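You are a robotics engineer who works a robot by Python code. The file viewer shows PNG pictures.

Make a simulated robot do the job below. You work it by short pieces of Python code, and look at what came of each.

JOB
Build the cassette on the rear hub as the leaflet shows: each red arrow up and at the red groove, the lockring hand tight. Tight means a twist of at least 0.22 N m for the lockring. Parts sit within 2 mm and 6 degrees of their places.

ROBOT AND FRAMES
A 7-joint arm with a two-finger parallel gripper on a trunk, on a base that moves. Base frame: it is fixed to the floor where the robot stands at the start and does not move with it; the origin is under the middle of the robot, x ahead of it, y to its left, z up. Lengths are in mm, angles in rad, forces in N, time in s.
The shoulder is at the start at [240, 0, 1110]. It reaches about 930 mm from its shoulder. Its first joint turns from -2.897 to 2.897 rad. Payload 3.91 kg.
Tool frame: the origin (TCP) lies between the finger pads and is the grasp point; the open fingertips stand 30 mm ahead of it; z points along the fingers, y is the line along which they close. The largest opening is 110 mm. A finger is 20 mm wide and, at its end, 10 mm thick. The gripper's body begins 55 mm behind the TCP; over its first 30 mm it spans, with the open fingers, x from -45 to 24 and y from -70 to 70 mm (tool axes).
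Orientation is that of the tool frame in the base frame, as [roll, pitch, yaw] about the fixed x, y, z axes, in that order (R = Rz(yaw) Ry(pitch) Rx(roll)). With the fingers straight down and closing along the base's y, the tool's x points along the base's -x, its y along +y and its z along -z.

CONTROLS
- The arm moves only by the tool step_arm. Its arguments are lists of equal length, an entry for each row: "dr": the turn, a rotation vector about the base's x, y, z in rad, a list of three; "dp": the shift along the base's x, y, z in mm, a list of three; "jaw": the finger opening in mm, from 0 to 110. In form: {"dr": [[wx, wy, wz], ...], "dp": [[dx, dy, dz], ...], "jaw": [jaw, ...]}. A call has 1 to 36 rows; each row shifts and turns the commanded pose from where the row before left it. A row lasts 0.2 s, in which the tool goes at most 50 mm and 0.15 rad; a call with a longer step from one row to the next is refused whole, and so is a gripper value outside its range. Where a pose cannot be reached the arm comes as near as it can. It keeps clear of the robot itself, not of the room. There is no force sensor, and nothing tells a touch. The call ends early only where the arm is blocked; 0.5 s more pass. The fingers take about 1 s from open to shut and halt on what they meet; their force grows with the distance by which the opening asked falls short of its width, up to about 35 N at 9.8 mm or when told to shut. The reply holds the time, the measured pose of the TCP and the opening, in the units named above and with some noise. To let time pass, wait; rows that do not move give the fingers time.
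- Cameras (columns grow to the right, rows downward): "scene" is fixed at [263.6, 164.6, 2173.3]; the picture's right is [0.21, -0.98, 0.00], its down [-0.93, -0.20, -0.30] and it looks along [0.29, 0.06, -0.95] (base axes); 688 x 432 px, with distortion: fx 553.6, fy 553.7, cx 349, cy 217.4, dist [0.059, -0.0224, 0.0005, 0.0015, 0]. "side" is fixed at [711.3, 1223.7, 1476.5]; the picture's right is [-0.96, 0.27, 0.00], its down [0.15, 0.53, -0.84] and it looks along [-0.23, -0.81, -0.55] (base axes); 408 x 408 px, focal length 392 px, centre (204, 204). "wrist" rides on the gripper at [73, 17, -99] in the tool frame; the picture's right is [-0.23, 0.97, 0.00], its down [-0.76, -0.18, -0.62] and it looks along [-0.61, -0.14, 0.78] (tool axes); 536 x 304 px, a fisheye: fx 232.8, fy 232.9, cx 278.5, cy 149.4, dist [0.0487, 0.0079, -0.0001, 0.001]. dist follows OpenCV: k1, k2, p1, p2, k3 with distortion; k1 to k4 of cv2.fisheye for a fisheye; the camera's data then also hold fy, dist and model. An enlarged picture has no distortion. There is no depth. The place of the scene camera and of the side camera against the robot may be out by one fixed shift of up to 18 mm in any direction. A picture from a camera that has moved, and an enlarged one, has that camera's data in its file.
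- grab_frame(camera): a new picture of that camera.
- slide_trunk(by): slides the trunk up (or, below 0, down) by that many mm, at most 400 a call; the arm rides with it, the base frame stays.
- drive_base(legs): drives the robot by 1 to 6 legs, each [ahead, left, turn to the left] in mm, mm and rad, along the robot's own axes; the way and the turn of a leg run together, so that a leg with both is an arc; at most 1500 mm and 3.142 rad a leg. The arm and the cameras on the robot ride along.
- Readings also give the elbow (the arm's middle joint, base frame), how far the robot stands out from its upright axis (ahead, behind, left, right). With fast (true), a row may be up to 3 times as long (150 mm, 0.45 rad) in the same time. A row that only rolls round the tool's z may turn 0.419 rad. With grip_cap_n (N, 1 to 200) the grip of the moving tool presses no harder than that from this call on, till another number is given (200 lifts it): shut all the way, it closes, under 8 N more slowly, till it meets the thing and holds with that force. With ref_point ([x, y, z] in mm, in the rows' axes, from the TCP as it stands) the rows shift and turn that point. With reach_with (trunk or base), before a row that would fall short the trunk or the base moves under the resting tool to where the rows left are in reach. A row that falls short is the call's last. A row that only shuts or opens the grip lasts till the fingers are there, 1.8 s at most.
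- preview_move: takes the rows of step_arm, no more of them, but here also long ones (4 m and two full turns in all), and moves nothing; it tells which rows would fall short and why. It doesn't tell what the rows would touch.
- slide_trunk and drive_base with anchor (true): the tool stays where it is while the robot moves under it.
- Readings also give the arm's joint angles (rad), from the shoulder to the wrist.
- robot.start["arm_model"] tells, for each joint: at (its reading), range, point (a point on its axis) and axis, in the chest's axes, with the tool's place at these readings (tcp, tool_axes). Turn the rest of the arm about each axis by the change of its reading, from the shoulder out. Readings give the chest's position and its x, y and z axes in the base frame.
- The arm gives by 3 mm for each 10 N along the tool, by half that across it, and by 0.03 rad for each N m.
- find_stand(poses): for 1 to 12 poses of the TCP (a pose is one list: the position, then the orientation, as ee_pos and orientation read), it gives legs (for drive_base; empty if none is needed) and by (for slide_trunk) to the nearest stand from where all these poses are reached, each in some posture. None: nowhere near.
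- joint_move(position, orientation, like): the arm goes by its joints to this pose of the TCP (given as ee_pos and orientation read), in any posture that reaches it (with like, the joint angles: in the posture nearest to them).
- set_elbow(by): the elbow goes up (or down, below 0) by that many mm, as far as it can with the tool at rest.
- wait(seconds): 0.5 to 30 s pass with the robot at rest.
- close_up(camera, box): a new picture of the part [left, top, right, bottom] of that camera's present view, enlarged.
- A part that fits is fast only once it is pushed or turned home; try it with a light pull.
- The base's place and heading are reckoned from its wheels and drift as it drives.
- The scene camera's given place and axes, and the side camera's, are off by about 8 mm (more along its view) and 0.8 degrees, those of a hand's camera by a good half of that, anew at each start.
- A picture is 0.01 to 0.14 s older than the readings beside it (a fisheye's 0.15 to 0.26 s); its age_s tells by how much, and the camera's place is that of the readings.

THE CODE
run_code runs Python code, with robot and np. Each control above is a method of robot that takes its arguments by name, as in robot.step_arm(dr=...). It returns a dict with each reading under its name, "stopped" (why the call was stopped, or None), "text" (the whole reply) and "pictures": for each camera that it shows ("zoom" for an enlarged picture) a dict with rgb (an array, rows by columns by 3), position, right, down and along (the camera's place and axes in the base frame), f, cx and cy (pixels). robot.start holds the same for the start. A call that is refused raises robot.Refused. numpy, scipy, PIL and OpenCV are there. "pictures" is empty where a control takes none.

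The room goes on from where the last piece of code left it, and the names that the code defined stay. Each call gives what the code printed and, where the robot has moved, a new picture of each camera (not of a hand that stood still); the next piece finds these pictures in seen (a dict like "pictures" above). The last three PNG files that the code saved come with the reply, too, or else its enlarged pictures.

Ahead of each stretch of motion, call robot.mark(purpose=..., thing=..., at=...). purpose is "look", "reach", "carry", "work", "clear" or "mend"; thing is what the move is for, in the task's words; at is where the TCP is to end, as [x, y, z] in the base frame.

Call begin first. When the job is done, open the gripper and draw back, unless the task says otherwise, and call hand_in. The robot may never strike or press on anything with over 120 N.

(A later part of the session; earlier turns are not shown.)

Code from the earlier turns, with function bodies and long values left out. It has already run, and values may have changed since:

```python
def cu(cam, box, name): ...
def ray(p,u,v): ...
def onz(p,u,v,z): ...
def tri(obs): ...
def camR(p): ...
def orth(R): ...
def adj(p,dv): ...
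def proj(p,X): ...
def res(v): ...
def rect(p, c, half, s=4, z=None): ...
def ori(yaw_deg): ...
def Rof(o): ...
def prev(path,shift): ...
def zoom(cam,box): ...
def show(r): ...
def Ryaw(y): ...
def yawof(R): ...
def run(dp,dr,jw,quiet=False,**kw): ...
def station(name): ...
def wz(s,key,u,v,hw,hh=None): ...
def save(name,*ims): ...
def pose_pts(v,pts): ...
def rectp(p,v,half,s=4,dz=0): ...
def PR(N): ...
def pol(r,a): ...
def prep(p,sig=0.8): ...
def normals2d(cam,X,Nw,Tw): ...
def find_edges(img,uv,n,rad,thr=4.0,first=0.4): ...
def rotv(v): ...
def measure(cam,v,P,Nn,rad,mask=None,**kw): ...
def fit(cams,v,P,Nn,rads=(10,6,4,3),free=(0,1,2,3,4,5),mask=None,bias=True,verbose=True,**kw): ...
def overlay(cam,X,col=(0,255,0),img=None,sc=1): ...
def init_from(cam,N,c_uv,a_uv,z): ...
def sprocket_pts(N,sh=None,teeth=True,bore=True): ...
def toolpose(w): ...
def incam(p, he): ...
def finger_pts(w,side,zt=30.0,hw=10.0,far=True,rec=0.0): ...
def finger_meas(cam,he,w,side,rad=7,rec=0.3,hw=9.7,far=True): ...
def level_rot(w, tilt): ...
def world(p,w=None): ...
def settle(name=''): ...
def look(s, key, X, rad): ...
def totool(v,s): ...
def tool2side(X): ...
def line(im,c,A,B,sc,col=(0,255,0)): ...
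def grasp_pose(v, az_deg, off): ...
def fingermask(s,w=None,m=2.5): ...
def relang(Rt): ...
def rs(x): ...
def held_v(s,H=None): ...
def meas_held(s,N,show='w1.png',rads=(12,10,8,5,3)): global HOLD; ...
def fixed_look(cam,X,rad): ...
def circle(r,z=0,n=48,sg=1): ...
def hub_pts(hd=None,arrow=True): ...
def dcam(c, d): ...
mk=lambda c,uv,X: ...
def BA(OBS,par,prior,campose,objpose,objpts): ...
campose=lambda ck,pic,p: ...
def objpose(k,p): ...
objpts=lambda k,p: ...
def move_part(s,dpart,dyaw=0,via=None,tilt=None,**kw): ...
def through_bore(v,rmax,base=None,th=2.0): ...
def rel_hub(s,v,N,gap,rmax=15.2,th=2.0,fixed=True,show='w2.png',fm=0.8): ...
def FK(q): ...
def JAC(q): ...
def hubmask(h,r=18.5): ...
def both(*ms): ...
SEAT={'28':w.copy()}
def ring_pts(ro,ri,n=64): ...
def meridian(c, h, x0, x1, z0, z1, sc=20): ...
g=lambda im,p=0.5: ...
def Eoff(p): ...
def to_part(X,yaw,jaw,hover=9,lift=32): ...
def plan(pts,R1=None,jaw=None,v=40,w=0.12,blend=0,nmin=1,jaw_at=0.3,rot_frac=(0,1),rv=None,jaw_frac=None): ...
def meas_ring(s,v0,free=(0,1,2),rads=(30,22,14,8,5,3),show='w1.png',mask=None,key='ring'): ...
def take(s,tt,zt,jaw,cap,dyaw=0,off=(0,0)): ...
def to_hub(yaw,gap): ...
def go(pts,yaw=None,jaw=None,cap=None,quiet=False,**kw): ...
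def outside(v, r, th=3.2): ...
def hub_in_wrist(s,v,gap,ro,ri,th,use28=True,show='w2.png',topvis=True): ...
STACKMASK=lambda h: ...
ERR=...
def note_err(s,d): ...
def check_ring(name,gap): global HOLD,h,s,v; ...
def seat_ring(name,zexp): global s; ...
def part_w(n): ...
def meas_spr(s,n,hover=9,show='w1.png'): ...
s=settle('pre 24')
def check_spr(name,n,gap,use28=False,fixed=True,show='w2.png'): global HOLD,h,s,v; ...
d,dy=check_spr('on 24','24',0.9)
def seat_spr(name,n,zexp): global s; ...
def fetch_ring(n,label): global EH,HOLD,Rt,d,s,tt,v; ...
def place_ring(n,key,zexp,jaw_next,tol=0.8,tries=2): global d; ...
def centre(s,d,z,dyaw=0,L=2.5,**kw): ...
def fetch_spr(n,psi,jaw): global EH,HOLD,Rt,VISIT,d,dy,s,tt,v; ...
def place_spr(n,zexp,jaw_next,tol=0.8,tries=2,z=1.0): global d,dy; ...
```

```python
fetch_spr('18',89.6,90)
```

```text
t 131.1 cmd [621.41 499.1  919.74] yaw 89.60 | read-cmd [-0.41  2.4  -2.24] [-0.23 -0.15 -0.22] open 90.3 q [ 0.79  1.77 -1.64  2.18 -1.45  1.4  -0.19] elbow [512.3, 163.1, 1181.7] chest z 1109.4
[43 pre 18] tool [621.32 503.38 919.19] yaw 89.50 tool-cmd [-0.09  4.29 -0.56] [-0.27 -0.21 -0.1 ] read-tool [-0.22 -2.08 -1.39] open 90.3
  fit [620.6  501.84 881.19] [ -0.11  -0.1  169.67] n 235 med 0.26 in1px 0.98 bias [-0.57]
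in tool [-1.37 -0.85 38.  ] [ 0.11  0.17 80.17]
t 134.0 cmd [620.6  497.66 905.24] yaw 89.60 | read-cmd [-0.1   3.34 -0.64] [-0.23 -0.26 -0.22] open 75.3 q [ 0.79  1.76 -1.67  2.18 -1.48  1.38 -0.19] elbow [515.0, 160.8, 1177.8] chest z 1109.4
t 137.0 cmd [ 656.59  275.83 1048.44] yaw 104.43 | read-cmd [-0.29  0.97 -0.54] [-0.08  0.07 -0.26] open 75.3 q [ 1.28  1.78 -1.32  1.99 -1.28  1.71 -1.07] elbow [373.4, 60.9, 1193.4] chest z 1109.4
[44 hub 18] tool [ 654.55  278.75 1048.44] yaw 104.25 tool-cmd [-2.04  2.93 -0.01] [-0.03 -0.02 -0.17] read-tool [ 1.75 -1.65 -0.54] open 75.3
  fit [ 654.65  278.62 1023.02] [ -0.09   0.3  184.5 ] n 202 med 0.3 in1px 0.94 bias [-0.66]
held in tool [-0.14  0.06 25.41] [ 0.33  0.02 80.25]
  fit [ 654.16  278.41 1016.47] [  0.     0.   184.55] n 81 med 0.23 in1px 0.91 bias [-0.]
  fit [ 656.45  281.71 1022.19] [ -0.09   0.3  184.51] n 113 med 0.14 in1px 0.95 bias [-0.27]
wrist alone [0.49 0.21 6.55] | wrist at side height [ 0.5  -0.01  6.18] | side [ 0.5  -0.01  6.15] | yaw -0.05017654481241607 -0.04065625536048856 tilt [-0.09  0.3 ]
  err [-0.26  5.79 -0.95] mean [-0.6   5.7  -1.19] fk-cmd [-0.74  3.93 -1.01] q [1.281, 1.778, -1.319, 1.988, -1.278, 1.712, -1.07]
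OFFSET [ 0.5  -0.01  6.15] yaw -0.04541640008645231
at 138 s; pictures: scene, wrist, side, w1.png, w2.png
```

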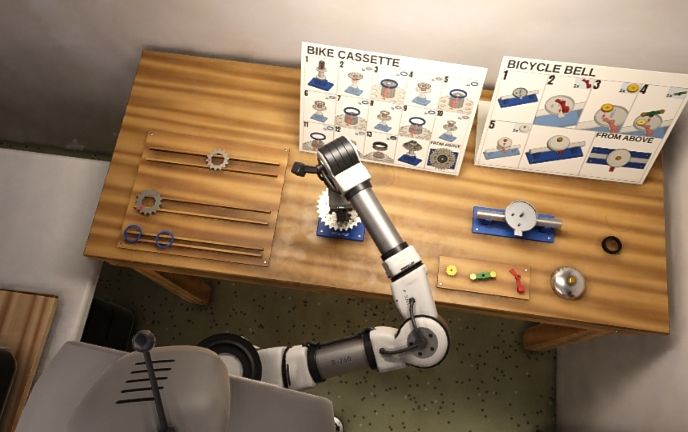

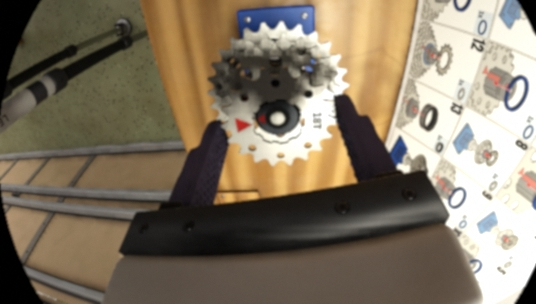

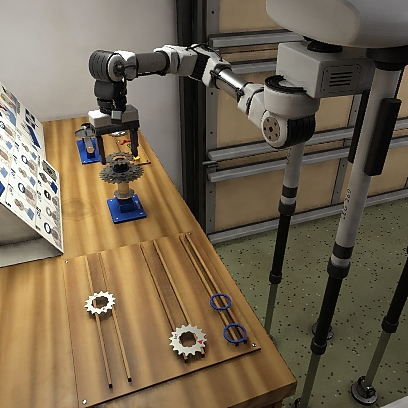

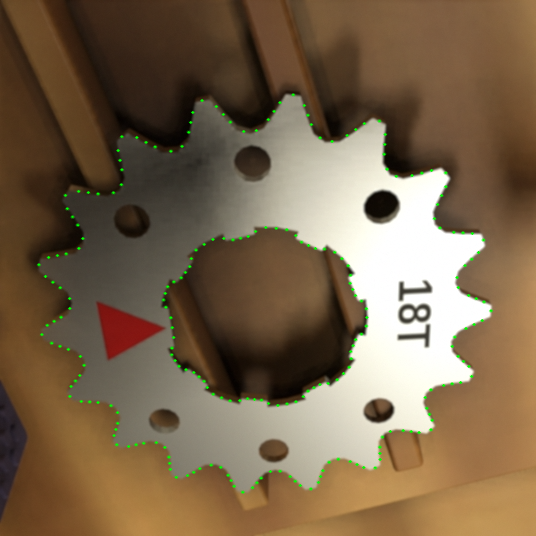

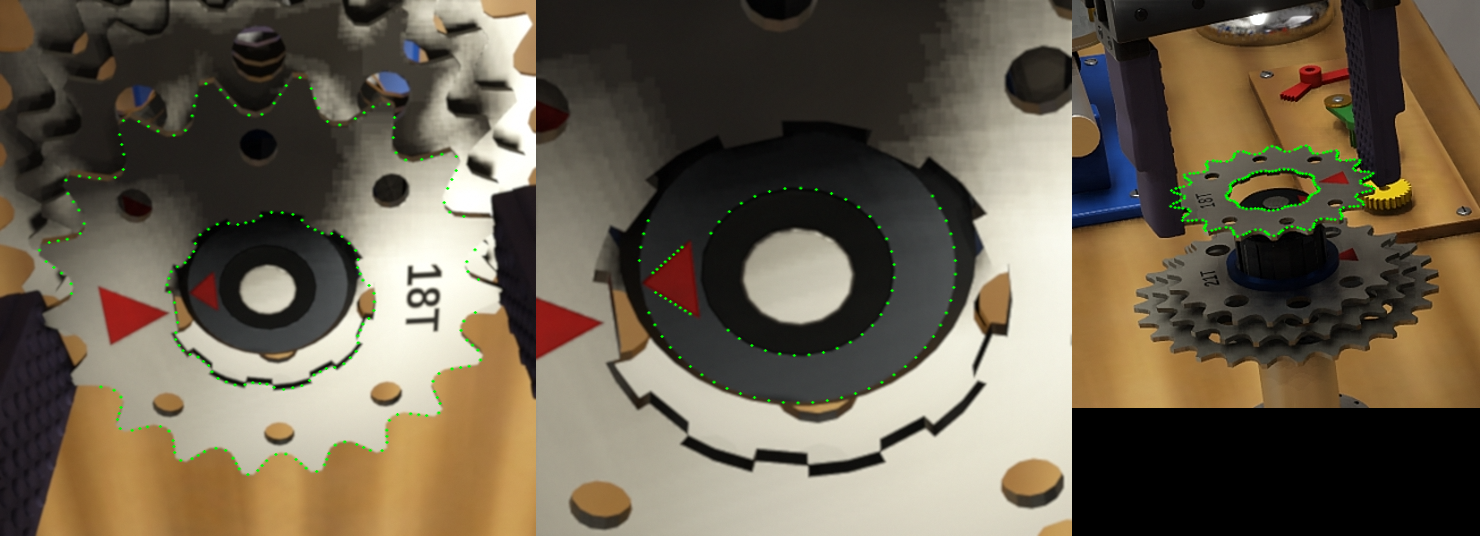

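```python
place_spr('18',-21.1,86,tol=0.9)
```

```text
step [-0.54  0.12 -5.04]
[45 on 18] tool [ 654.46  278.11 1044.22] yaw 104.28 tool-cmd [-1.59  2.16  0.81] [-0.17  0.05 -0.19] read-tool [ 0.74 -0.31 -1.12] open 75.3
  fit [ 654.49  277.81 1018.54] [ -0.22   0.44 184.5 ] n 205 med 0.29 in1px 0.95 bias [-0.62]
held in tool [-0.23 -0.   25.68] [ 0.39  0.04 80.22]
  fit [ 654.54  277.74 1017.32] [  0.     0.   184.55] n 97 med 0.28 in1px 0.92 bias [-0.]
  fit [ 655.99  281.57 1017.35] [ -0.22   0.44 184.41] n 111 med 0.12 in1px 0.96 bias [-0.38]
wrist alone [-0.05  0.08  1.22] | wrist at side height [-0.05  0.23  1.47] | side [0.06 0.23 1.49] | yaw -0.04877039469903366 -0.1409619538300717 tilt [-0.22  0.44]
  err [-0.14  6.07 -0.3 ] mean [-0.56  5.73 -1.01] fk-cmd [-0.66  3.74 -0.99] q [1.283, 1.773, -1.328, 1.995, -1.286, 1.705, -1.068]
OFFSET [0.01 0.23 1.49] yaw -0.09486617426455268
t 139.5 cmd [ 656.05  275.95 1043.41] yaw 104.47 | read-cmd [-0.95  1.85 -0.31] [-0.05 -0.05 -0.31] open 85.9 q [ 1.28  1.77 -1.33  2.   -1.29  1.71 -1.07] elbow [372.8, 59.0, 1191.7] chest z 1109.4
[46 rel 18] tool [ 654.46  278.11 1044.22] yaw 104.28 tool-cmd [-1.59  2.16  0.81] [-0.17  0.05 -0.19] read-tool [ 0.74 -0.31 -1.12] open 85.9
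  fit [654.46 278.47 996.76] [ -0.11  -0.01 184.89] n 112 med 0.37 in1px 0.81 bias [-1.29]
wrist seat [ -0.08   0.88 -20.3 ] yaw 0.33962439105148146 tilt [-0.11 -0.01]
  fit [656.02 282.38 994.85] [ -0.11  -0.01 184.86] n 129 med 0.15 in1px 0.95 bias [-0.33]
side seat [  0.08   0.88 -21.09] 0.311511572846906
at 140 s; pictures: scene, wrist, side, w2.png, w3.png
```

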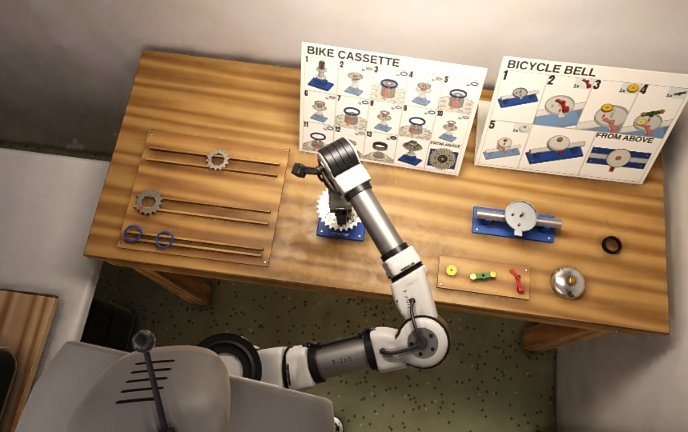

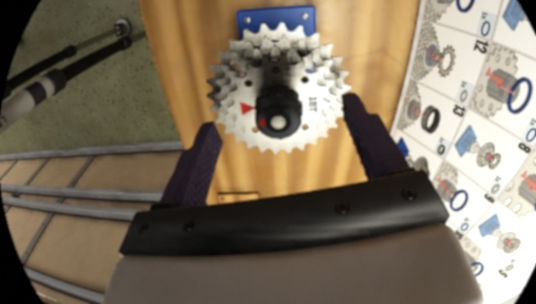

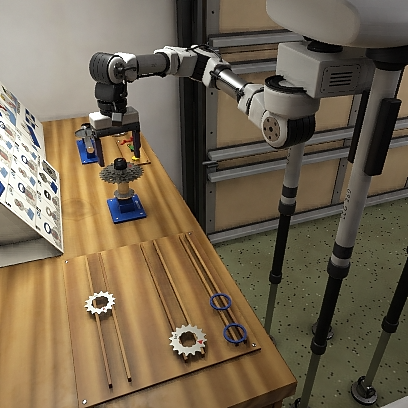

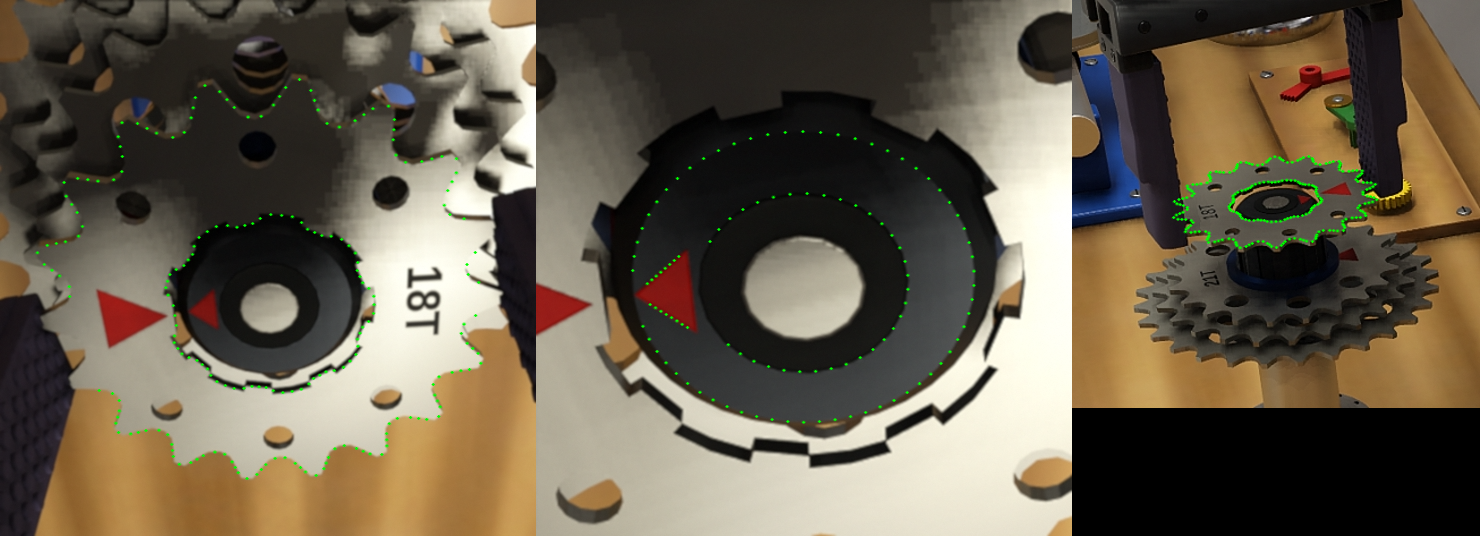

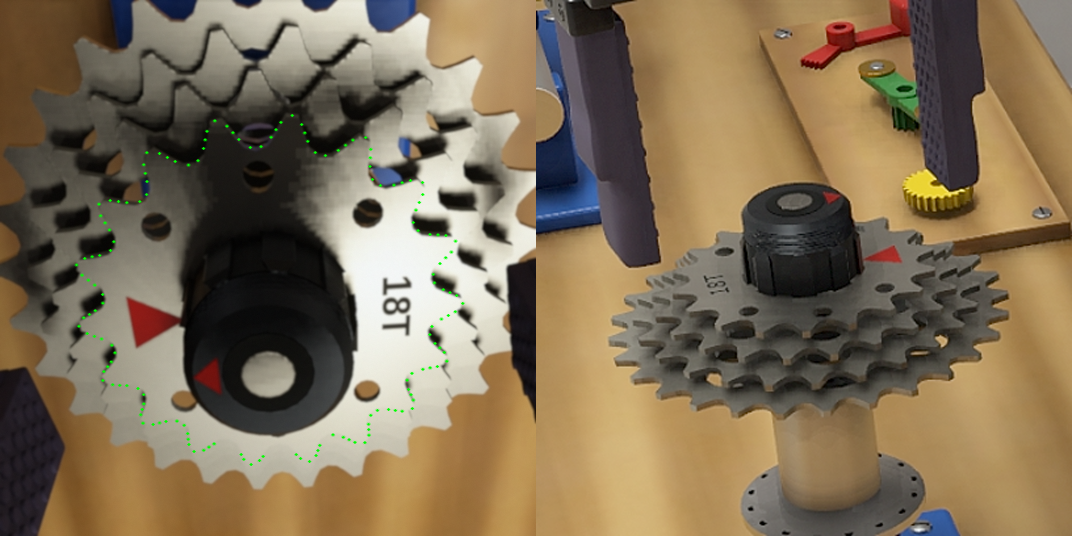

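```python
VISIT=len(ERR)
fetch_ring('sp2','fourth spacer')
```

```text
t 143.7 cmd [515.35 693.25 920.1 ] yaw 94.70 | read-cmd [-0.35  1.65 -0.8 ] [ 0.06 -0.03 -0.22] open 58.3 q [ 0.21  1.83 -1.68  2.12 -1.4   1.35  0.23] elbow [588.8, 345.6, 1198.6] chest z 1108.1
[47 pre sp2] tool [513.5  695.66 918.97] yaw 94.60 tool-cmd [-1.85  2.41 -1.13] [-0.05  0.03 -0.1 ] read-tool [ 1.7  -0.96  0.53] open 58.3
  fit [512.14 695.17 879.95] [0. 0. 0.] n 127 med 0.35 in1px 0.92 bias [-0.]
ring in tool [-0.35 -1.37 39.02] [-0.03  0.05]
t 146.6 cmd [514.   692.78 905.08] yaw 94.70 | read-cmd [-0.7   4.22  0.12] [-0.05 -0.04 -0.22] open 42.2 q [ 0.2   1.82 -1.71  2.13 -1.43  1.33  0.24] elbow [589.9, 353.1, 1189.0] chest z 1108.0
t 150.6 cmd [ 656.5   275.77 1050.15] yaw 94.70 | read-cmd [ 1.7   1.33 -0.85] [-0.05 -0.04 -0.22] open 42.2 q [ 1.28  1.8  -1.33  1.98 -1.26  1.7  -0.91] elbow [369.8, 61.7, 1199.9] chest z 1108.4
[48 hub sp2] tool [ 655.16  279.07 1050.15] yaw 94.69 tool-cmd [-1.34  3.3  -0.  ] [-0.03  0.   -0.01] read-tool [ 2.84 -1.87 -0.75] open 42.2
  fit [ 655.25  277.74 1025.57] [ 0.38 -1.1   0.  ] n 107 med 0.22 in1px 0.94 bias [-0.]
ring in tool [-1.32 -0.02 24.58] [-1.13  0.32]
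  fit [653.84 278.65 980.67] [ -0.15  -0.05 184.8 ] n 168 med 0.18 in1px 0.97 bias [-1.17]
  by 28T: part-hub [ 1.22 -1.24  8.16] yaw of 28T 0.08073945902252788
  by top: part-hub [ 1.3  -1.36  8.16] free z [ 1.33 -0.9   8.93]
  err [ 0.64  5.8  -1.28] mean [-0.42  5.83 -0.92] fk-cmd [ 1.32  3.59 -0.42] q [1.285, 1.801, -1.326, 1.981, -1.262, 1.696, -0.908]
OFFSET [ 1.3  -1.26  8.36]
at 151 s; pictures: scene, wrist, side, w1.png, w2.png
```

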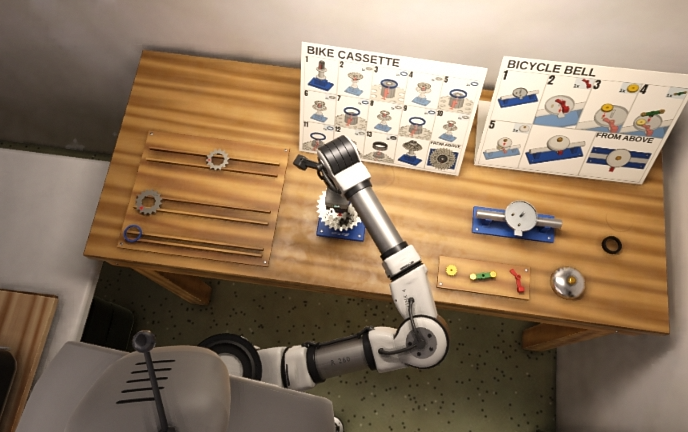

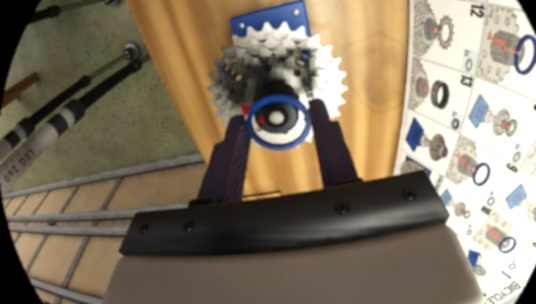

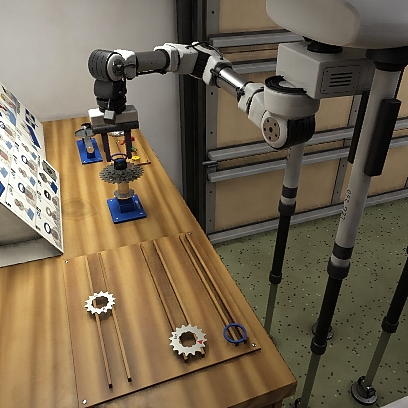

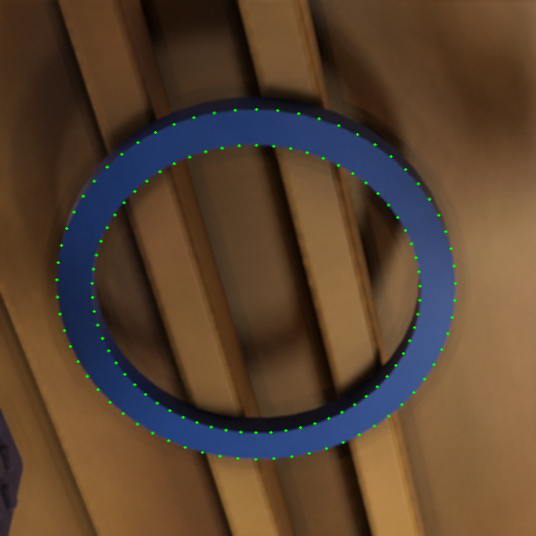

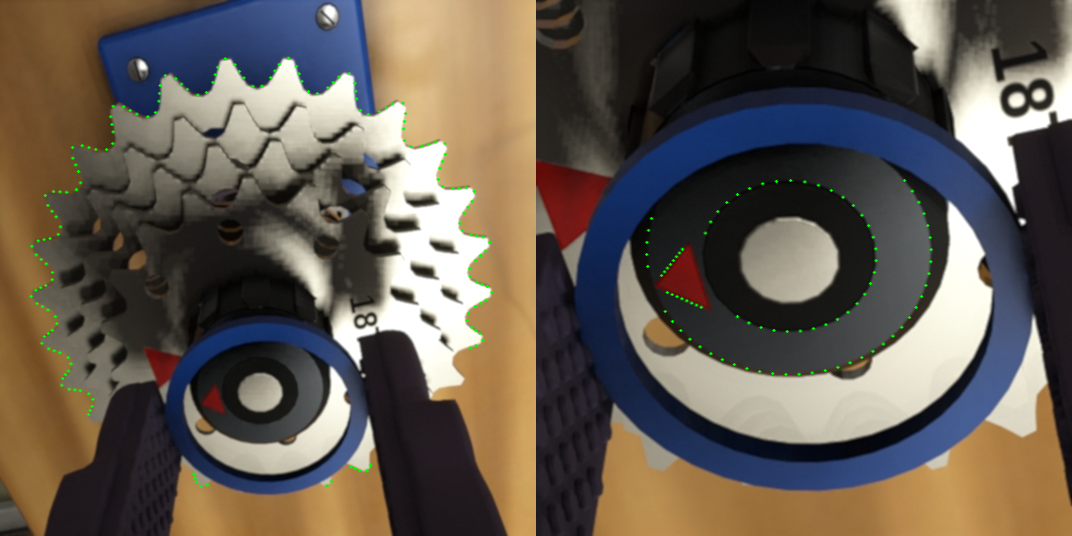

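```python
place_ring('sp2','s4',-18.2,82,tol=0.9)
```

```text
step [ -1.04   1.37 -12.66]
[49 thread sp2] tool [ 653.56  279.63 1036.19] yaw 94.55 tool-cmd [-1.9   2.49 -1.31] [-0.13  0.07 -0.15] read-tool [ 1.64 -0.53  1.31] open 42.2
  fit [ 653.69  278.27 1011.74] [ 0.25 -1.13  0.  ] n 84 med 0.18 in1px 0.96 bias [-0.]
ring in tool [-1.31  0.06 24.45] [-1.23  0.29]
  fit [654.03 277.77 980.16] [ -0.25   0.01 184.65] n 192 med 0.15 in1px 0.96 bias [-1.14]
  by 28T: part-hub [-0.53  0.18 -5.17] yaw of 28T -0.0694728646266601
  by top: part-hub [-0.57  0.1  -5.17] free z [-0.54  0.31 -4.81]
  err [-0.23  5.91 -2.08] mean [-0.41  5.9  -0.96] fk-cmd [ 0.29  4.19 -1.86] q [1.288, 1.785, -1.349, 2.004, -1.283, 1.677, -0.899]
OFFSET [-0.57  0.2  -4.97]
t 153.6 cmd [ 655.46  277.14 1037.49] yaw 94.70 | read-cmd [-0.26  1.96  0.01] [-0.05 -0.04 -0.22] open 81.9 q [ 1.29  1.78 -1.35  2.   -1.28  1.68 -0.9 ] elbow [371.9, 58.3, 1195.7] chest z 1108.4
[50 rel sp2] tool [ 653.56  279.62 1036.19] yaw 94.55 tool-cmd [-1.9   2.48 -1.3 ] [-0.14  0.07 -0.15] read-tool [ 1.64 -0.52  1.31] open 81.9
  fit [653.77 278.13 998.  ] [0. 0. 0.] n 56 med 0.17 in1px 0.89 bias [0.]
wrist seat [ -0.49  -0.05 -18.9 ]
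  fit [655.5  281.45 997.53] [0. 0. 0.] n 63 med 0.09 in1px 1.0 bias [-0.04]
side seat [ -0.43  -0.05 -18.4 ]
at 154 s; pictures: scene, wrist, side, w2.png, w3.png
```

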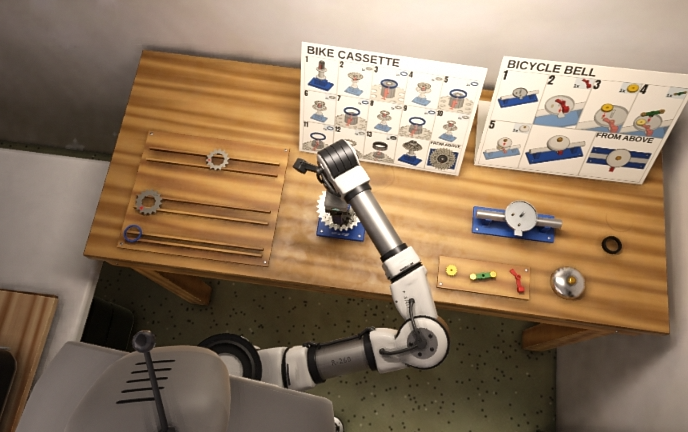

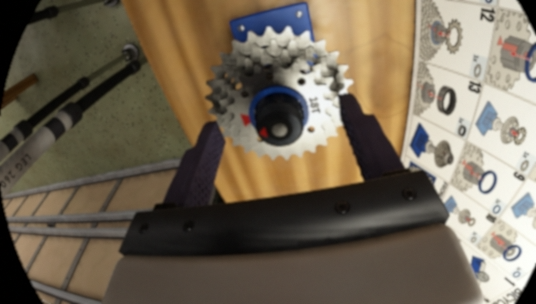

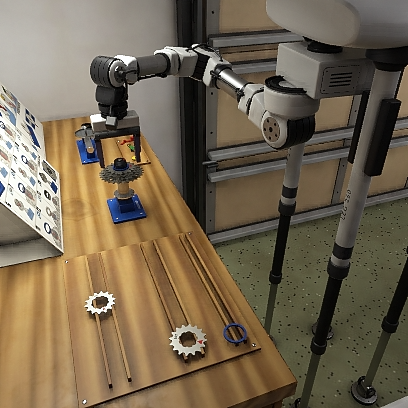

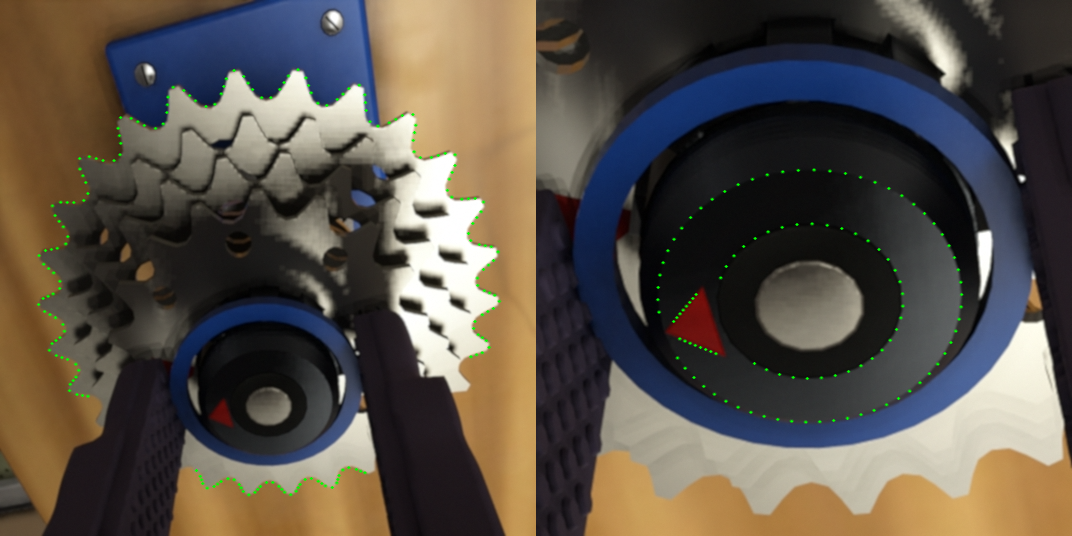

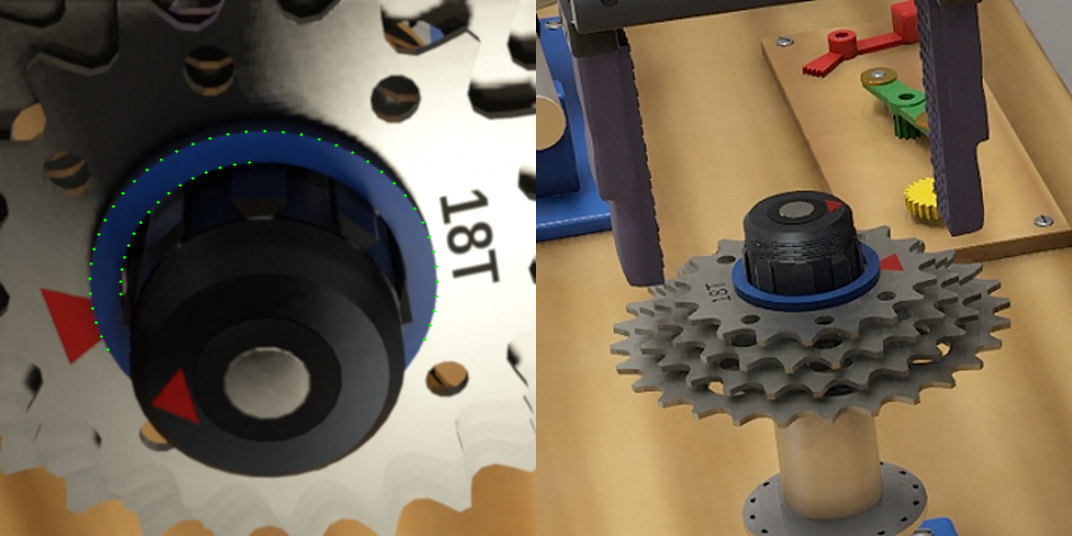

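```python
fetch_spr('16',82.1,82)
```

```text
t 157.9 cmd [600.4  763.38 918.83] yaw 82.10 | read-cmd [-1.6   3.32  0.37] [ 0.09  0.2  -0.17] open 81.9 q [ 0.04  1.78 -1.72  1.73 -1.38  1.4   0.22] elbow [595.5, 407.2, 1179.7] chest z 1110.4
[51 pre 16] tool [600.52 765.94 919.45] yaw 81.98 tool-cmd [0.12 2.57 0.61] [-0.05  0.18 -0.12] read-tool [-1.62  0.66  0.25] open 81.9
  fit [599.7  765.16 879.83] [ -0.11  -0.08 149.69] n 217 med 0.25 in1px 1.0 bias [-0.61]
in tool [-0.84 -0.58 39.62] [-0.27 -0.03 67.71]
t 160.8 cmd [599.66 762.61 902.71] yaw 82.10 | read-cmd [0.24 0.09 0.69] [ 0.09  0.2  -0.17] open 67.2 q [ 0.04  1.76 -1.74  1.74 -1.4   1.37  0.23] elbow [598.5, 409.5, 1172.5] chest z 1110.4
t 164.9 cmd [ 656.35  275.6  1048.09] yaw 116.89 | read-cmd [-1.25 -0.5  -1.19] [-0.09 -0.21 -0.24] open 67.1 q [ 1.28  1.77 -1.31  1.99 -1.28  1.72 -1.28] elbow [370.1, 58.5, 1188.2] chest z 1108.9
[52 hub 16] tool [ 652.46  276.24 1047.31] yaw 116.66 tool-cmd [-3.89  0.64 -0.78] [ 0.   -0.05 -0.23] read-tool [ 2.74 -0.84 -0.41] open 67.1
  fit [ 652.21  276.87 1022.85] [ -0.11  -0.3  184.37] n 181 med 0.32 in1px 0.93 bias [-0.65]
held in tool [ 0.68  0.04 24.47] [-0.17 -0.21 67.71]
  fit [ 653.03  277.26 1016.11] [  0.     0.   184.55] n 78 med 0.21 in1px 0.94 bias [-0.]
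  fit [ 655.02  281.11 1022.69] [ -0.11  -0.3  184.28] n 85 med 0.12 in1px 0.98 bias [-0.35]
wrist alone [-0.82 -0.39  6.74] | wrist at side height [-0.82 -0.38  6.76] | side [-0.92 -0.38  6.76] | yaw -0.17928668507877887 -0.26826997335928127 tilt [-0.11 -0.3 ]
  err [-1.04  4.9  -0.93] mean [-0.41  5.93 -0.9 ] fk-cmd [-0.37  2.42  0.3 ] q [1.285, 1.766, -1.307, 1.99, -1.285, 1.724, -1.285]
OFFSET [-0.87 -0.38  6.76] yaw -0.22377832921903007
at 165 s; pictures: scene, wrist, side, w1.png, w2.png
```

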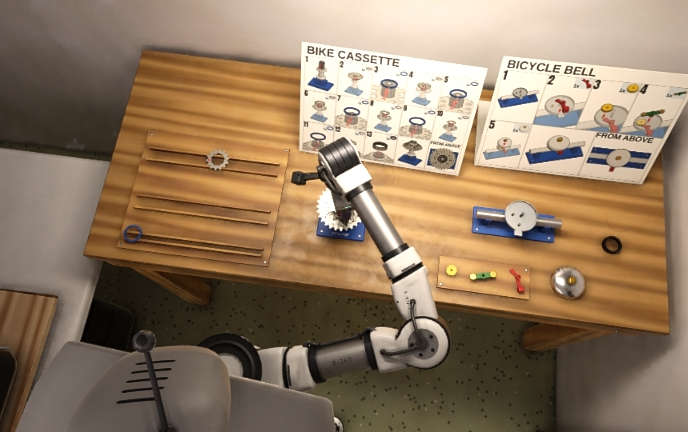

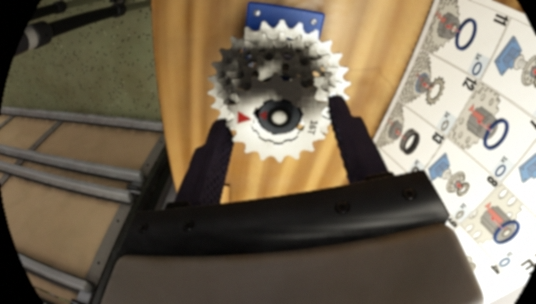

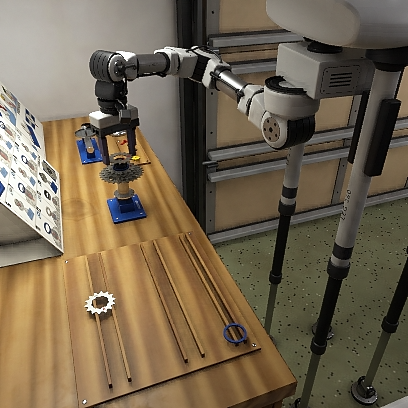

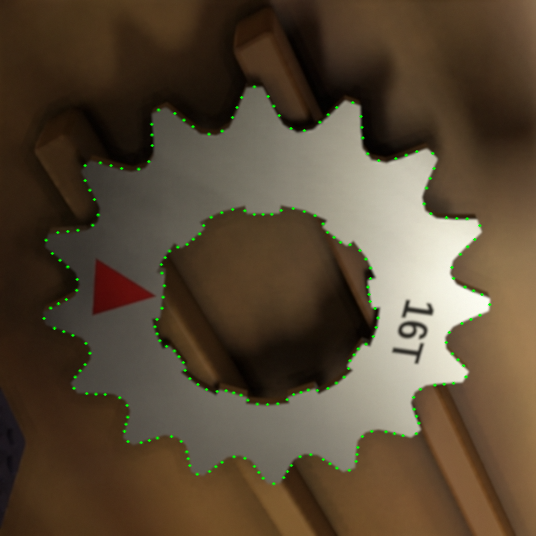

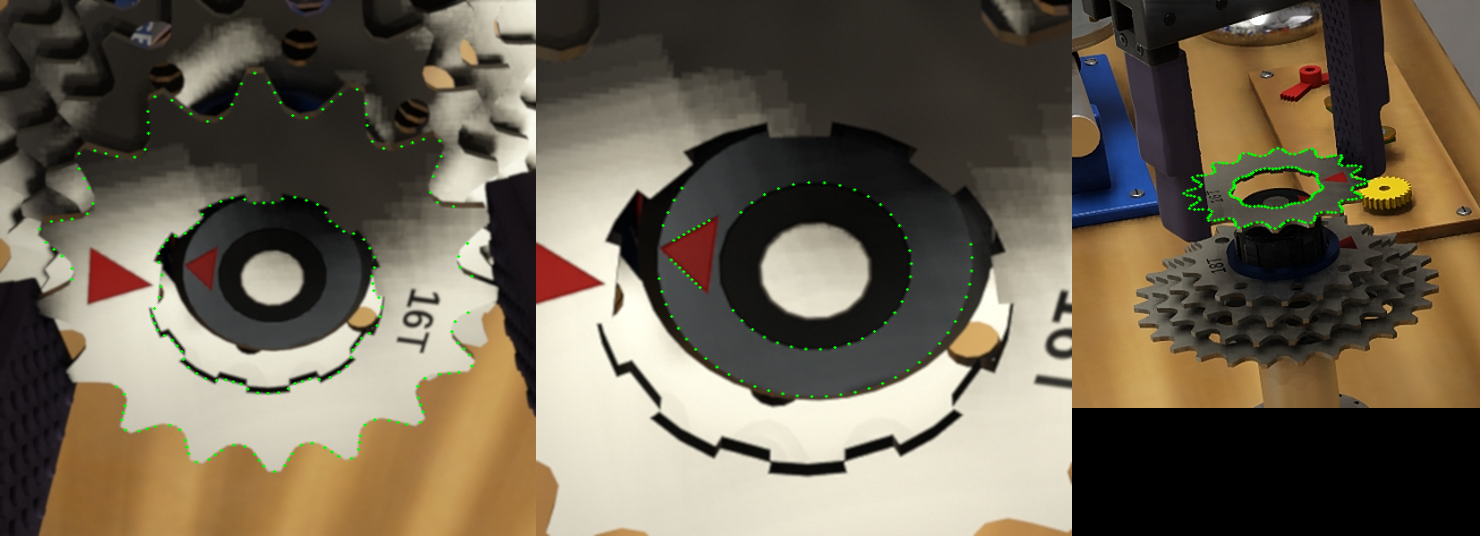

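```python
place_spr('16',-16.1,78,tol=0.9)
```

```text
step [ 0.58  0.2  -5.65]
[53 on 16] tool [ 653.24  277.74 1043.27] yaw 116.74 tool-cmd [-3.7   1.95  0.83] [ 0.05 -0.1  -0.38] read-tool [ 2.56 -0.54 -1.17] open 67.1
  fit [ 653.    278.44 1018.93] [  0.05  -0.32 184.44] n 187 med 0.3 in1px 0.92 bias [-0.6]
held in tool [ 0.73  0.05 24.34] [-0.2 -0.1 67.7]
  fit [ 653.65  277.47 1017.24] [  0.     0.   184.55] n 94 med 0.25 in1px 0.9 bias [-0.]
  fit [ 655.35  282.46 1017.52] [  0.05  -0.32 184.25] n 84 med 0.11 in1px 0.96 bias [-0.22]
wrist alone [-0.65  0.96  1.7 ] | wrist at side height [-0.63  0.88  1.55] | side [-0.6   0.88  1.55] | yaw -0.112526307202927 -0.2965728518367712 tilt [ 0.05 -0.32]
  err [-1.38  5.89 -0.63] mean [-0.41  6.01 -0.94] fk-cmd [-1.15  3.8  -0.22] q [1.283, 1.759, -1.318, 1.997, -1.293, 1.717, -1.281]
OFFSET [-0.61  0.88  1.55] yaw -0.2045495795198491
  step [ 0.41 -0.71 -0.42]
[54 on 16] tool [ 655.16  275.91 1042.41] yaw 117.17 tool-cmd [-2.19  0.82  0.38] [-0.05 -0.14  0.05] read-tool [1.64 0.99 0.59] open 67.1
  fit [ 654.91  276.46 1017.82] [ -0.1   -0.33 184.86] n 182 med 0.29 in1px 0.93 bias [-0.63]
held in tool [ 0.65 -0.01 24.59] [-0.15 -0.13 67.68]
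  fit [ 654.21  276.5  1016.48] [  0.     0.   184.55] n 91 med 0.27 in1px 0.93 bias [-0.]
  fit [ 656.67  281.47 1017.32] [ -0.1   -0.33 184.69] n 83 med 0.11 in1px 0.96 bias [-0.34]
wrist alone [ 0.71 -0.03  1.33] | wrist at side height [0.7  0.01 1.4 ] | side [0.73 0.01 1.41] | yaw 0.30508884707847983 0.13758402301164097 tilt [-0.1  -0.33]
  err [-0.45  5.86 -0.09] mean [-0.47  6.01 -0.91] fk-cmd [0.25 3.75 0.54] q [1.281, 1.758, -1.318, 1.991, -1.295, 1.717, -1.292]
OFFSET [0.72 0.01 1.41] yaw 0.2213364350450604
t 168.6 cmd [ 657.35  275.09 1042.02] yaw 117.12 | read-cmd [-0.55  1.81  0.98] [ 0.04 -0.08 -0.01] open 78.4 q [ 1.28  1.76 -1.32  1.99 -1.29  1.72 -1.29] elbow [374.3, 60.6, 1185.2] chest z 1108.9
[55 rel 16] tool [ 655.16  275.91 1042.41] yaw 117.17 tool-cmd [-2.19  0.81  0.39] [-0.05 -0.14  0.05] read-tool [1.64 0.99 0.59] open 78.4
  fit [ 653.48  277.19 1001.29] [ -0.25  -0.06 184.78] n 120 med 0.37 in1px 0.81 bias [-1.46]
wrist seat [ -0.73   0.74 -15.12] yaw 0.22846084930583524 tilt [-0.25 -0.06]
  fit [655.44 282.24 999.81] [ -0.25  -0.06 184.67] n 94 med 0.16 in1px 0.94 bias [-0.39]
side seat [ -0.5    0.74 -16.12] 0.12282861626496643
at 169 s; pictures: scene, wrist, side, w2.png, w3.png
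```

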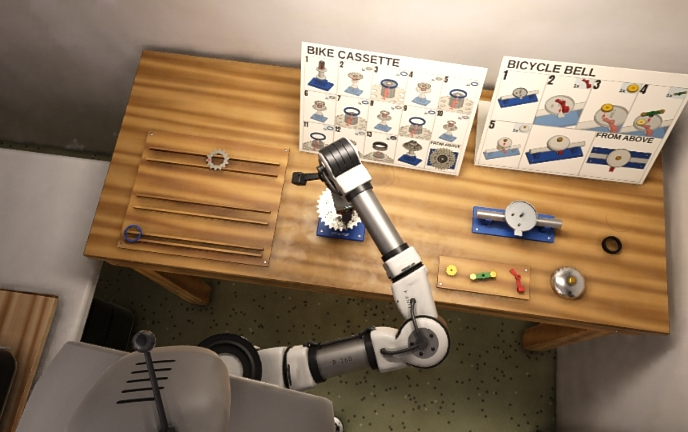

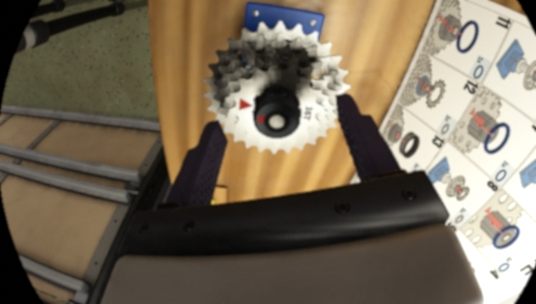

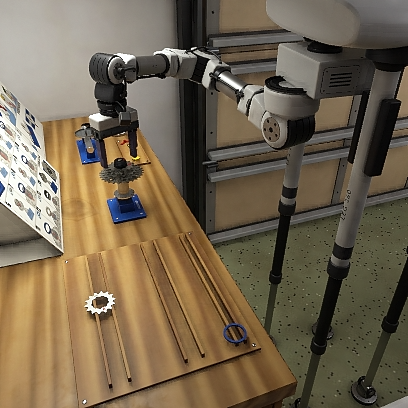

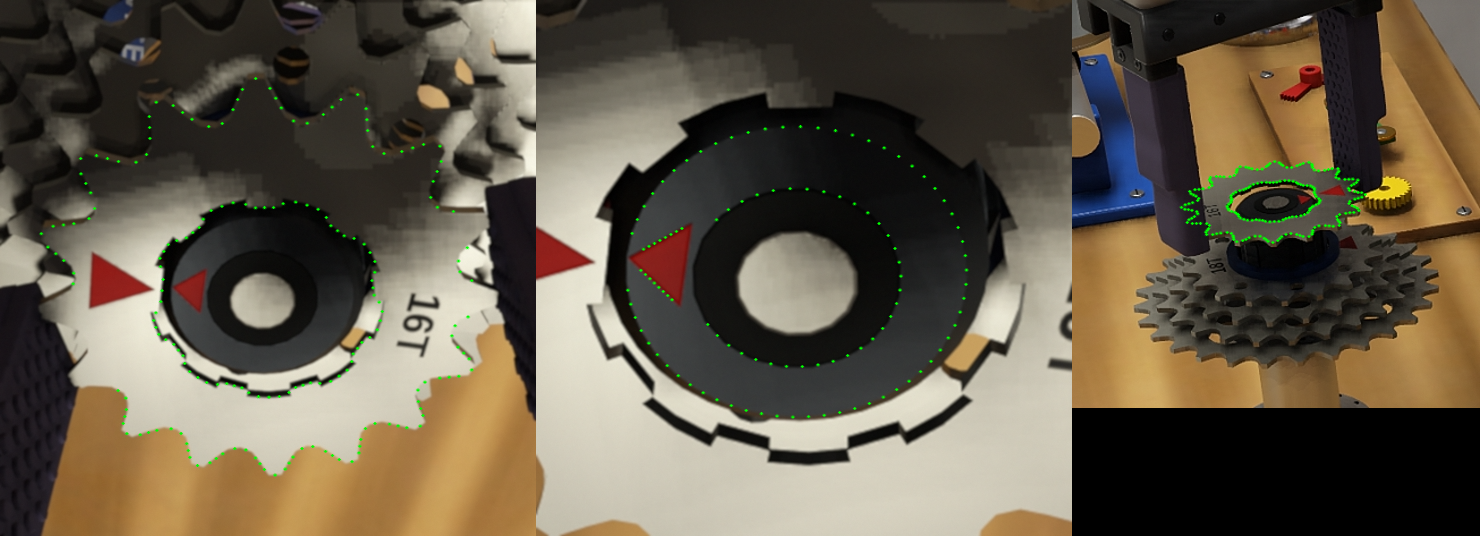

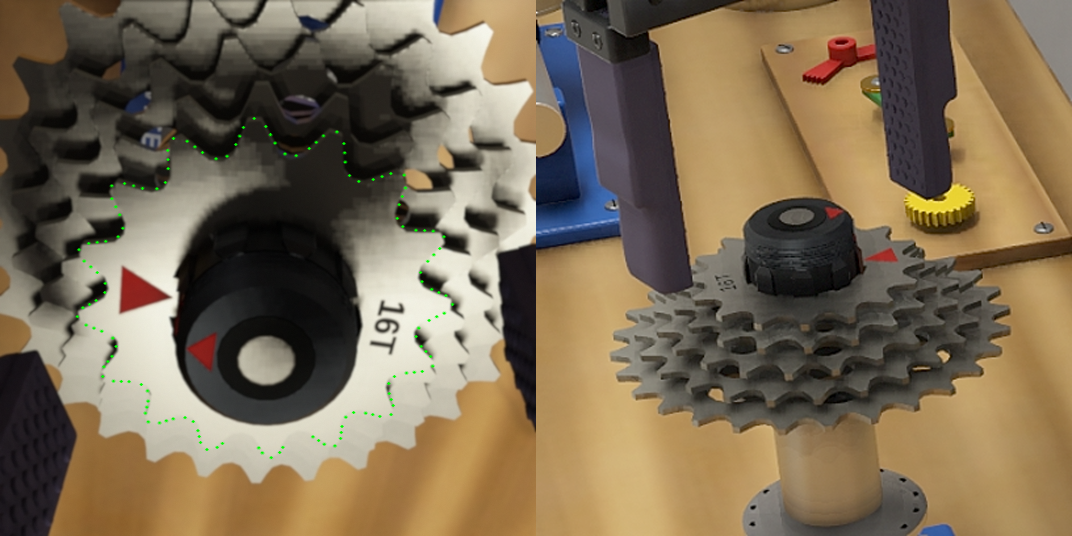

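```python
VISIT=len(ERR)
fetch_ring('sp1','fifth spacer')
```

```text
t 173.2 cmd [513.86 774.28 919.95] yaw 94.70 | read-cmd [-2.06  2.02 -0.25] [-0.07  0.2  -0.16] open 58.4 q [-0.03  1.83 -1.72  1.9  -1.37  1.35  0.24] elbow [590.2, 431.6, 1197.0] chest z 1110.2
[56 pre sp1] tool [510.95 777.2  919.43] yaw 94.67 tool-cmd [-2.91  2.92 -0.52] [-0.08  0.17 -0.03] read-tool [ 1.05 -0.9   0.47] open 58.4
  fit [510.75 775.98 880.14] [0. 0. 0.] n 128 med 0.34 in1px 0.97 bias [-0.]
ring in tool [-1.17 -0.18 39.29] [-0.17  0.06]
t 176.3 cmd [513.73 773.09 904.66] yaw 94.70 | read-cmd [-1.43  2.21  1.54] [-0.19  0.19 -0.16] open 41.7 q [-0.03  1.81 -1.75  1.91 -1.4   1.33  0.24] elbow [591.4, 427.6, 1188.8] chest z 1110.1
t 180.7 cmd [ 656.41  275.48 1050.04] yaw 94.70 | read-cmd [-1.31  1.62 -0.54] [-0.19  0.19 -0.16] open 41.7 q [ 1.29  1.81 -1.33  1.98 -1.26  1.69 -0.91] elbow [367.5, 62.5, 1201.9] chest z 1110.3
[57 hub sp1] tool [ 655.24  278.   1050.34] yaw 94.64 tool-cmd [-1.17  2.51  0.3 ] [-0.08  0.15 -0.06] read-tool [-0.14 -0.6  -0.84] open 41.7
  fit [ 655.23  278.16 1027.11] [ 0.44 -0.69  0.  ] n 103 med 0.21 in1px 0.96 bias [-0.]
ring in tool [ 0.19  0.07 23.23] [-0.88  0.46]
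  fit [655.33 277.86 980.43] [ -0.24  -0.08 184.68] n 163 med 0.16 in1px 0.99 bias [-1.2]
  by 28T: part-hub [-0.29 -0.03  9.93] yaw of 28T -0.03330806345211632
  by top: part-hub [-0.27 -0.12  9.93] free z [-0.23  0.14 10.4 ]
  err [-0.73  5.83 -0.74] mean [-0.4   5.99 -0.89] fk-cmd [-0.94  3.44  0.84] q [1.288, 1.806, -1.33, 1.984, -1.255, 1.693, -0.911]
OFFSET [-0.27 -0.02 10.13]
at 181 s; pictures: scene, wrist, side, w1.png, w2.png
```

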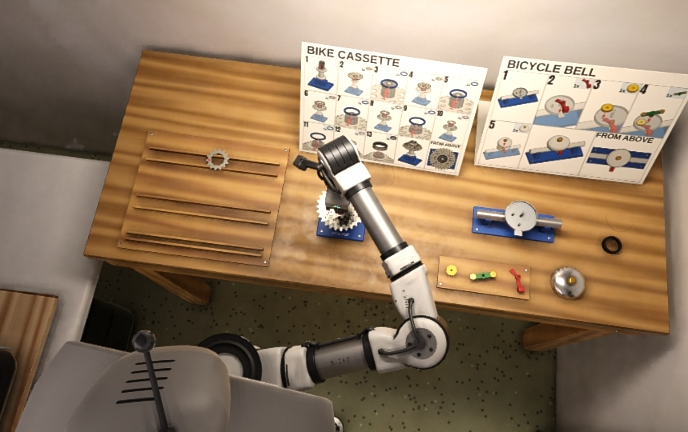

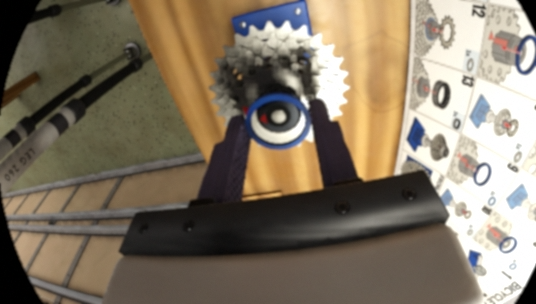

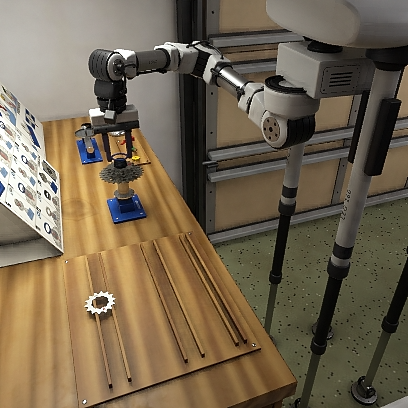

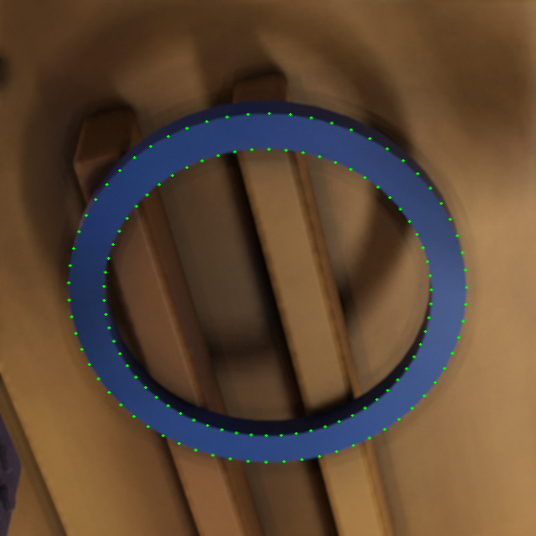

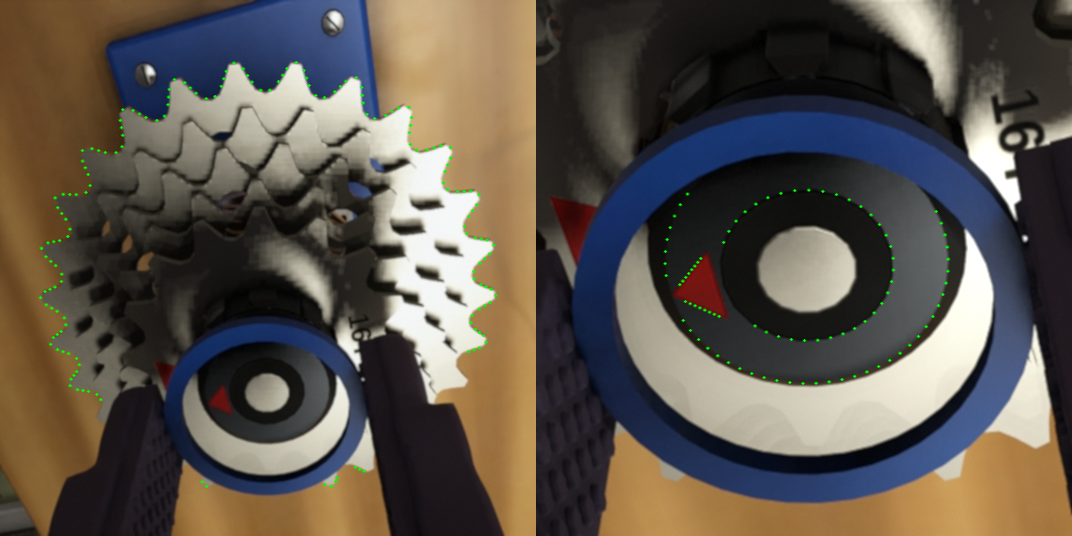

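```python
place_ring('sp1','s5',-13.1,74,tol=0.9)
```

```text
step [  0.08   0.14 -14.27]
[58 thread sp1] tool [ 655.96  278.46 1037.17] yaw 94.71 tool-cmd [-0.54  2.84  1.4 ] [-0.1   0.25  0.01] read-tool [ 1.14  2.04 -0.67] open 41.7
  fit [ 655.91  278.51 1013.79] [ 0.36 -0.71  0.  ] n 81 med 0.2 in1px 0.95 bias [-0.]
ring in tool [ 0.08  0.06 23.39] [-0.99  0.38]
  fit [653.98 276.73 981.65] [ -0.18  -0.01 184.74] n 192 med 0.17 in1px 0.95 bias [-1.07]
  by 28T: part-hub [ 1.74  1.45 -4.61] yaw of 28T 0.022540498654936774
  by top: part-hub [ 1.73  1.37 -4.61] free z [ 1.78  1.65 -4.15]
  err [ 1.22  7.3  -0.86] mean [-0.23  6.05 -0.87] fk-cmd [0.7  4.59 0.18] q [1.283, 1.789, -1.358, 1.995, -1.281, 1.674, -0.904]
OFFSET [ 1.73  1.47 -4.41]
  step [-1.06 -0.82  0.16]
[59 thread sp1] tool [ 654.11  278.89 1036.36] yaw 94.60 tool-cmd [-1.32  4.09  0.43] [-0.09  0.19 -0.1 ] read-tool [ 0.69 -1.09 -1.26] open 41.7
  fit [ 654.02  278.81 1012.67] [ 0.3  -0.73  0.  ] n 80 med 0.17 in1px 0.96 bias [-0.]
ring in tool [-0.04 -0.01 23.69] [-0.96  0.32]
  fit [654.2  277.63 980.91] [ -0.23  -0.05 184.64] n 192 med 0.18 in1px 0.96 bias [-1.21]
  by 28T: part-hub [-0.36  0.85 -4.98] yaw of 28T -0.08042035836805911
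  by top: part-hub [-0.36  0.76 -4.98] free z [-0.32  1.05 -4.5 ]
  err [ 0.24  7.64 -1.09] mean [-0.21  6.1  -0.89] fk-cmd [0.25 4.7  0.25] q [1.288, 1.789, -1.356, 2.0, -1.281, 1.674, -0.904]
OFFSET [-0.36  0.86 -4.78]
  step [ 0.4  -0.46  0.45]
[60 thread sp1] tool [ 655.22  277.79 1035.33] yaw 94.74 tool-cmd [-0.62  3.46 -1.05] [-0.07  0.18  0.04] read-tool [-0.12  1.11  0.47] open 41.7
  fit [ 655.18  277.8  1011.83] [ 0.34 -0.79  0.  ] n 81 med 0.13 in1px 0.96 bias [-0.]
ring in tool [ 0.04  0.04 23.5 ] [-1.    0.34]
  fit [655.06 277.55 979.83] [ -0.2   -0.08 184.77] n 193 med 0.16 in1px 0.96 bias [-1.16]
  by 28T: part-hub [-0.06 -0.07 -4.74] yaw of 28T 0.05551777258895003
  by top: part-hub [-0.04 -0.12 -4.74] free z [-0.01  0.14 -4.31]
  err [ 0.1   7.13 -1.48] mean [-0.18  6.23 -0.95] fk-cmd [ 0.09  3.88 -0.  ] q [1.29, 1.789, -1.356, 1.998, -1.281, 1.674, -0.906]
OFFSET [-0.04 -0.02 -4.54]
t 186.0 cmd [ 655.83  274.34 1036.38] yaw 94.70 | read-cmd [-0.73  4.56 -0.58] [-0.19  0.19 -0.16] open 74.0 q [ 1.29  1.79 -1.36  2.   -1.28  1.67 -0.91] elbow [371.3, 62.2, 1194.0] chest z 1110.2
[61 rel sp1] tool [ 655.13  277.89 1035.33] yaw 94.74 tool-cmd [-0.71  3.55 -1.05] [-0.07  0.17  0.04] read-tool [-0.03  1.01  0.47] open 74.0
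  fit [ 655.16  277.79 1002.4 ] [0. 0. 0.] n 58 med 0.15 in1px 0.93 bias [-0.]
wrist seat [ -0.06  -0.13 -14.17]
  fit [ 655.99  281.36 1002.3 ] [0. 0. 0.] n 65 med 0.09 in1px 1.0 bias [-0.05]
side seat [  0.05  -0.13 -13.63]
at 187 s; pictures: scene, wrist, side, w2.png, w3.png
```

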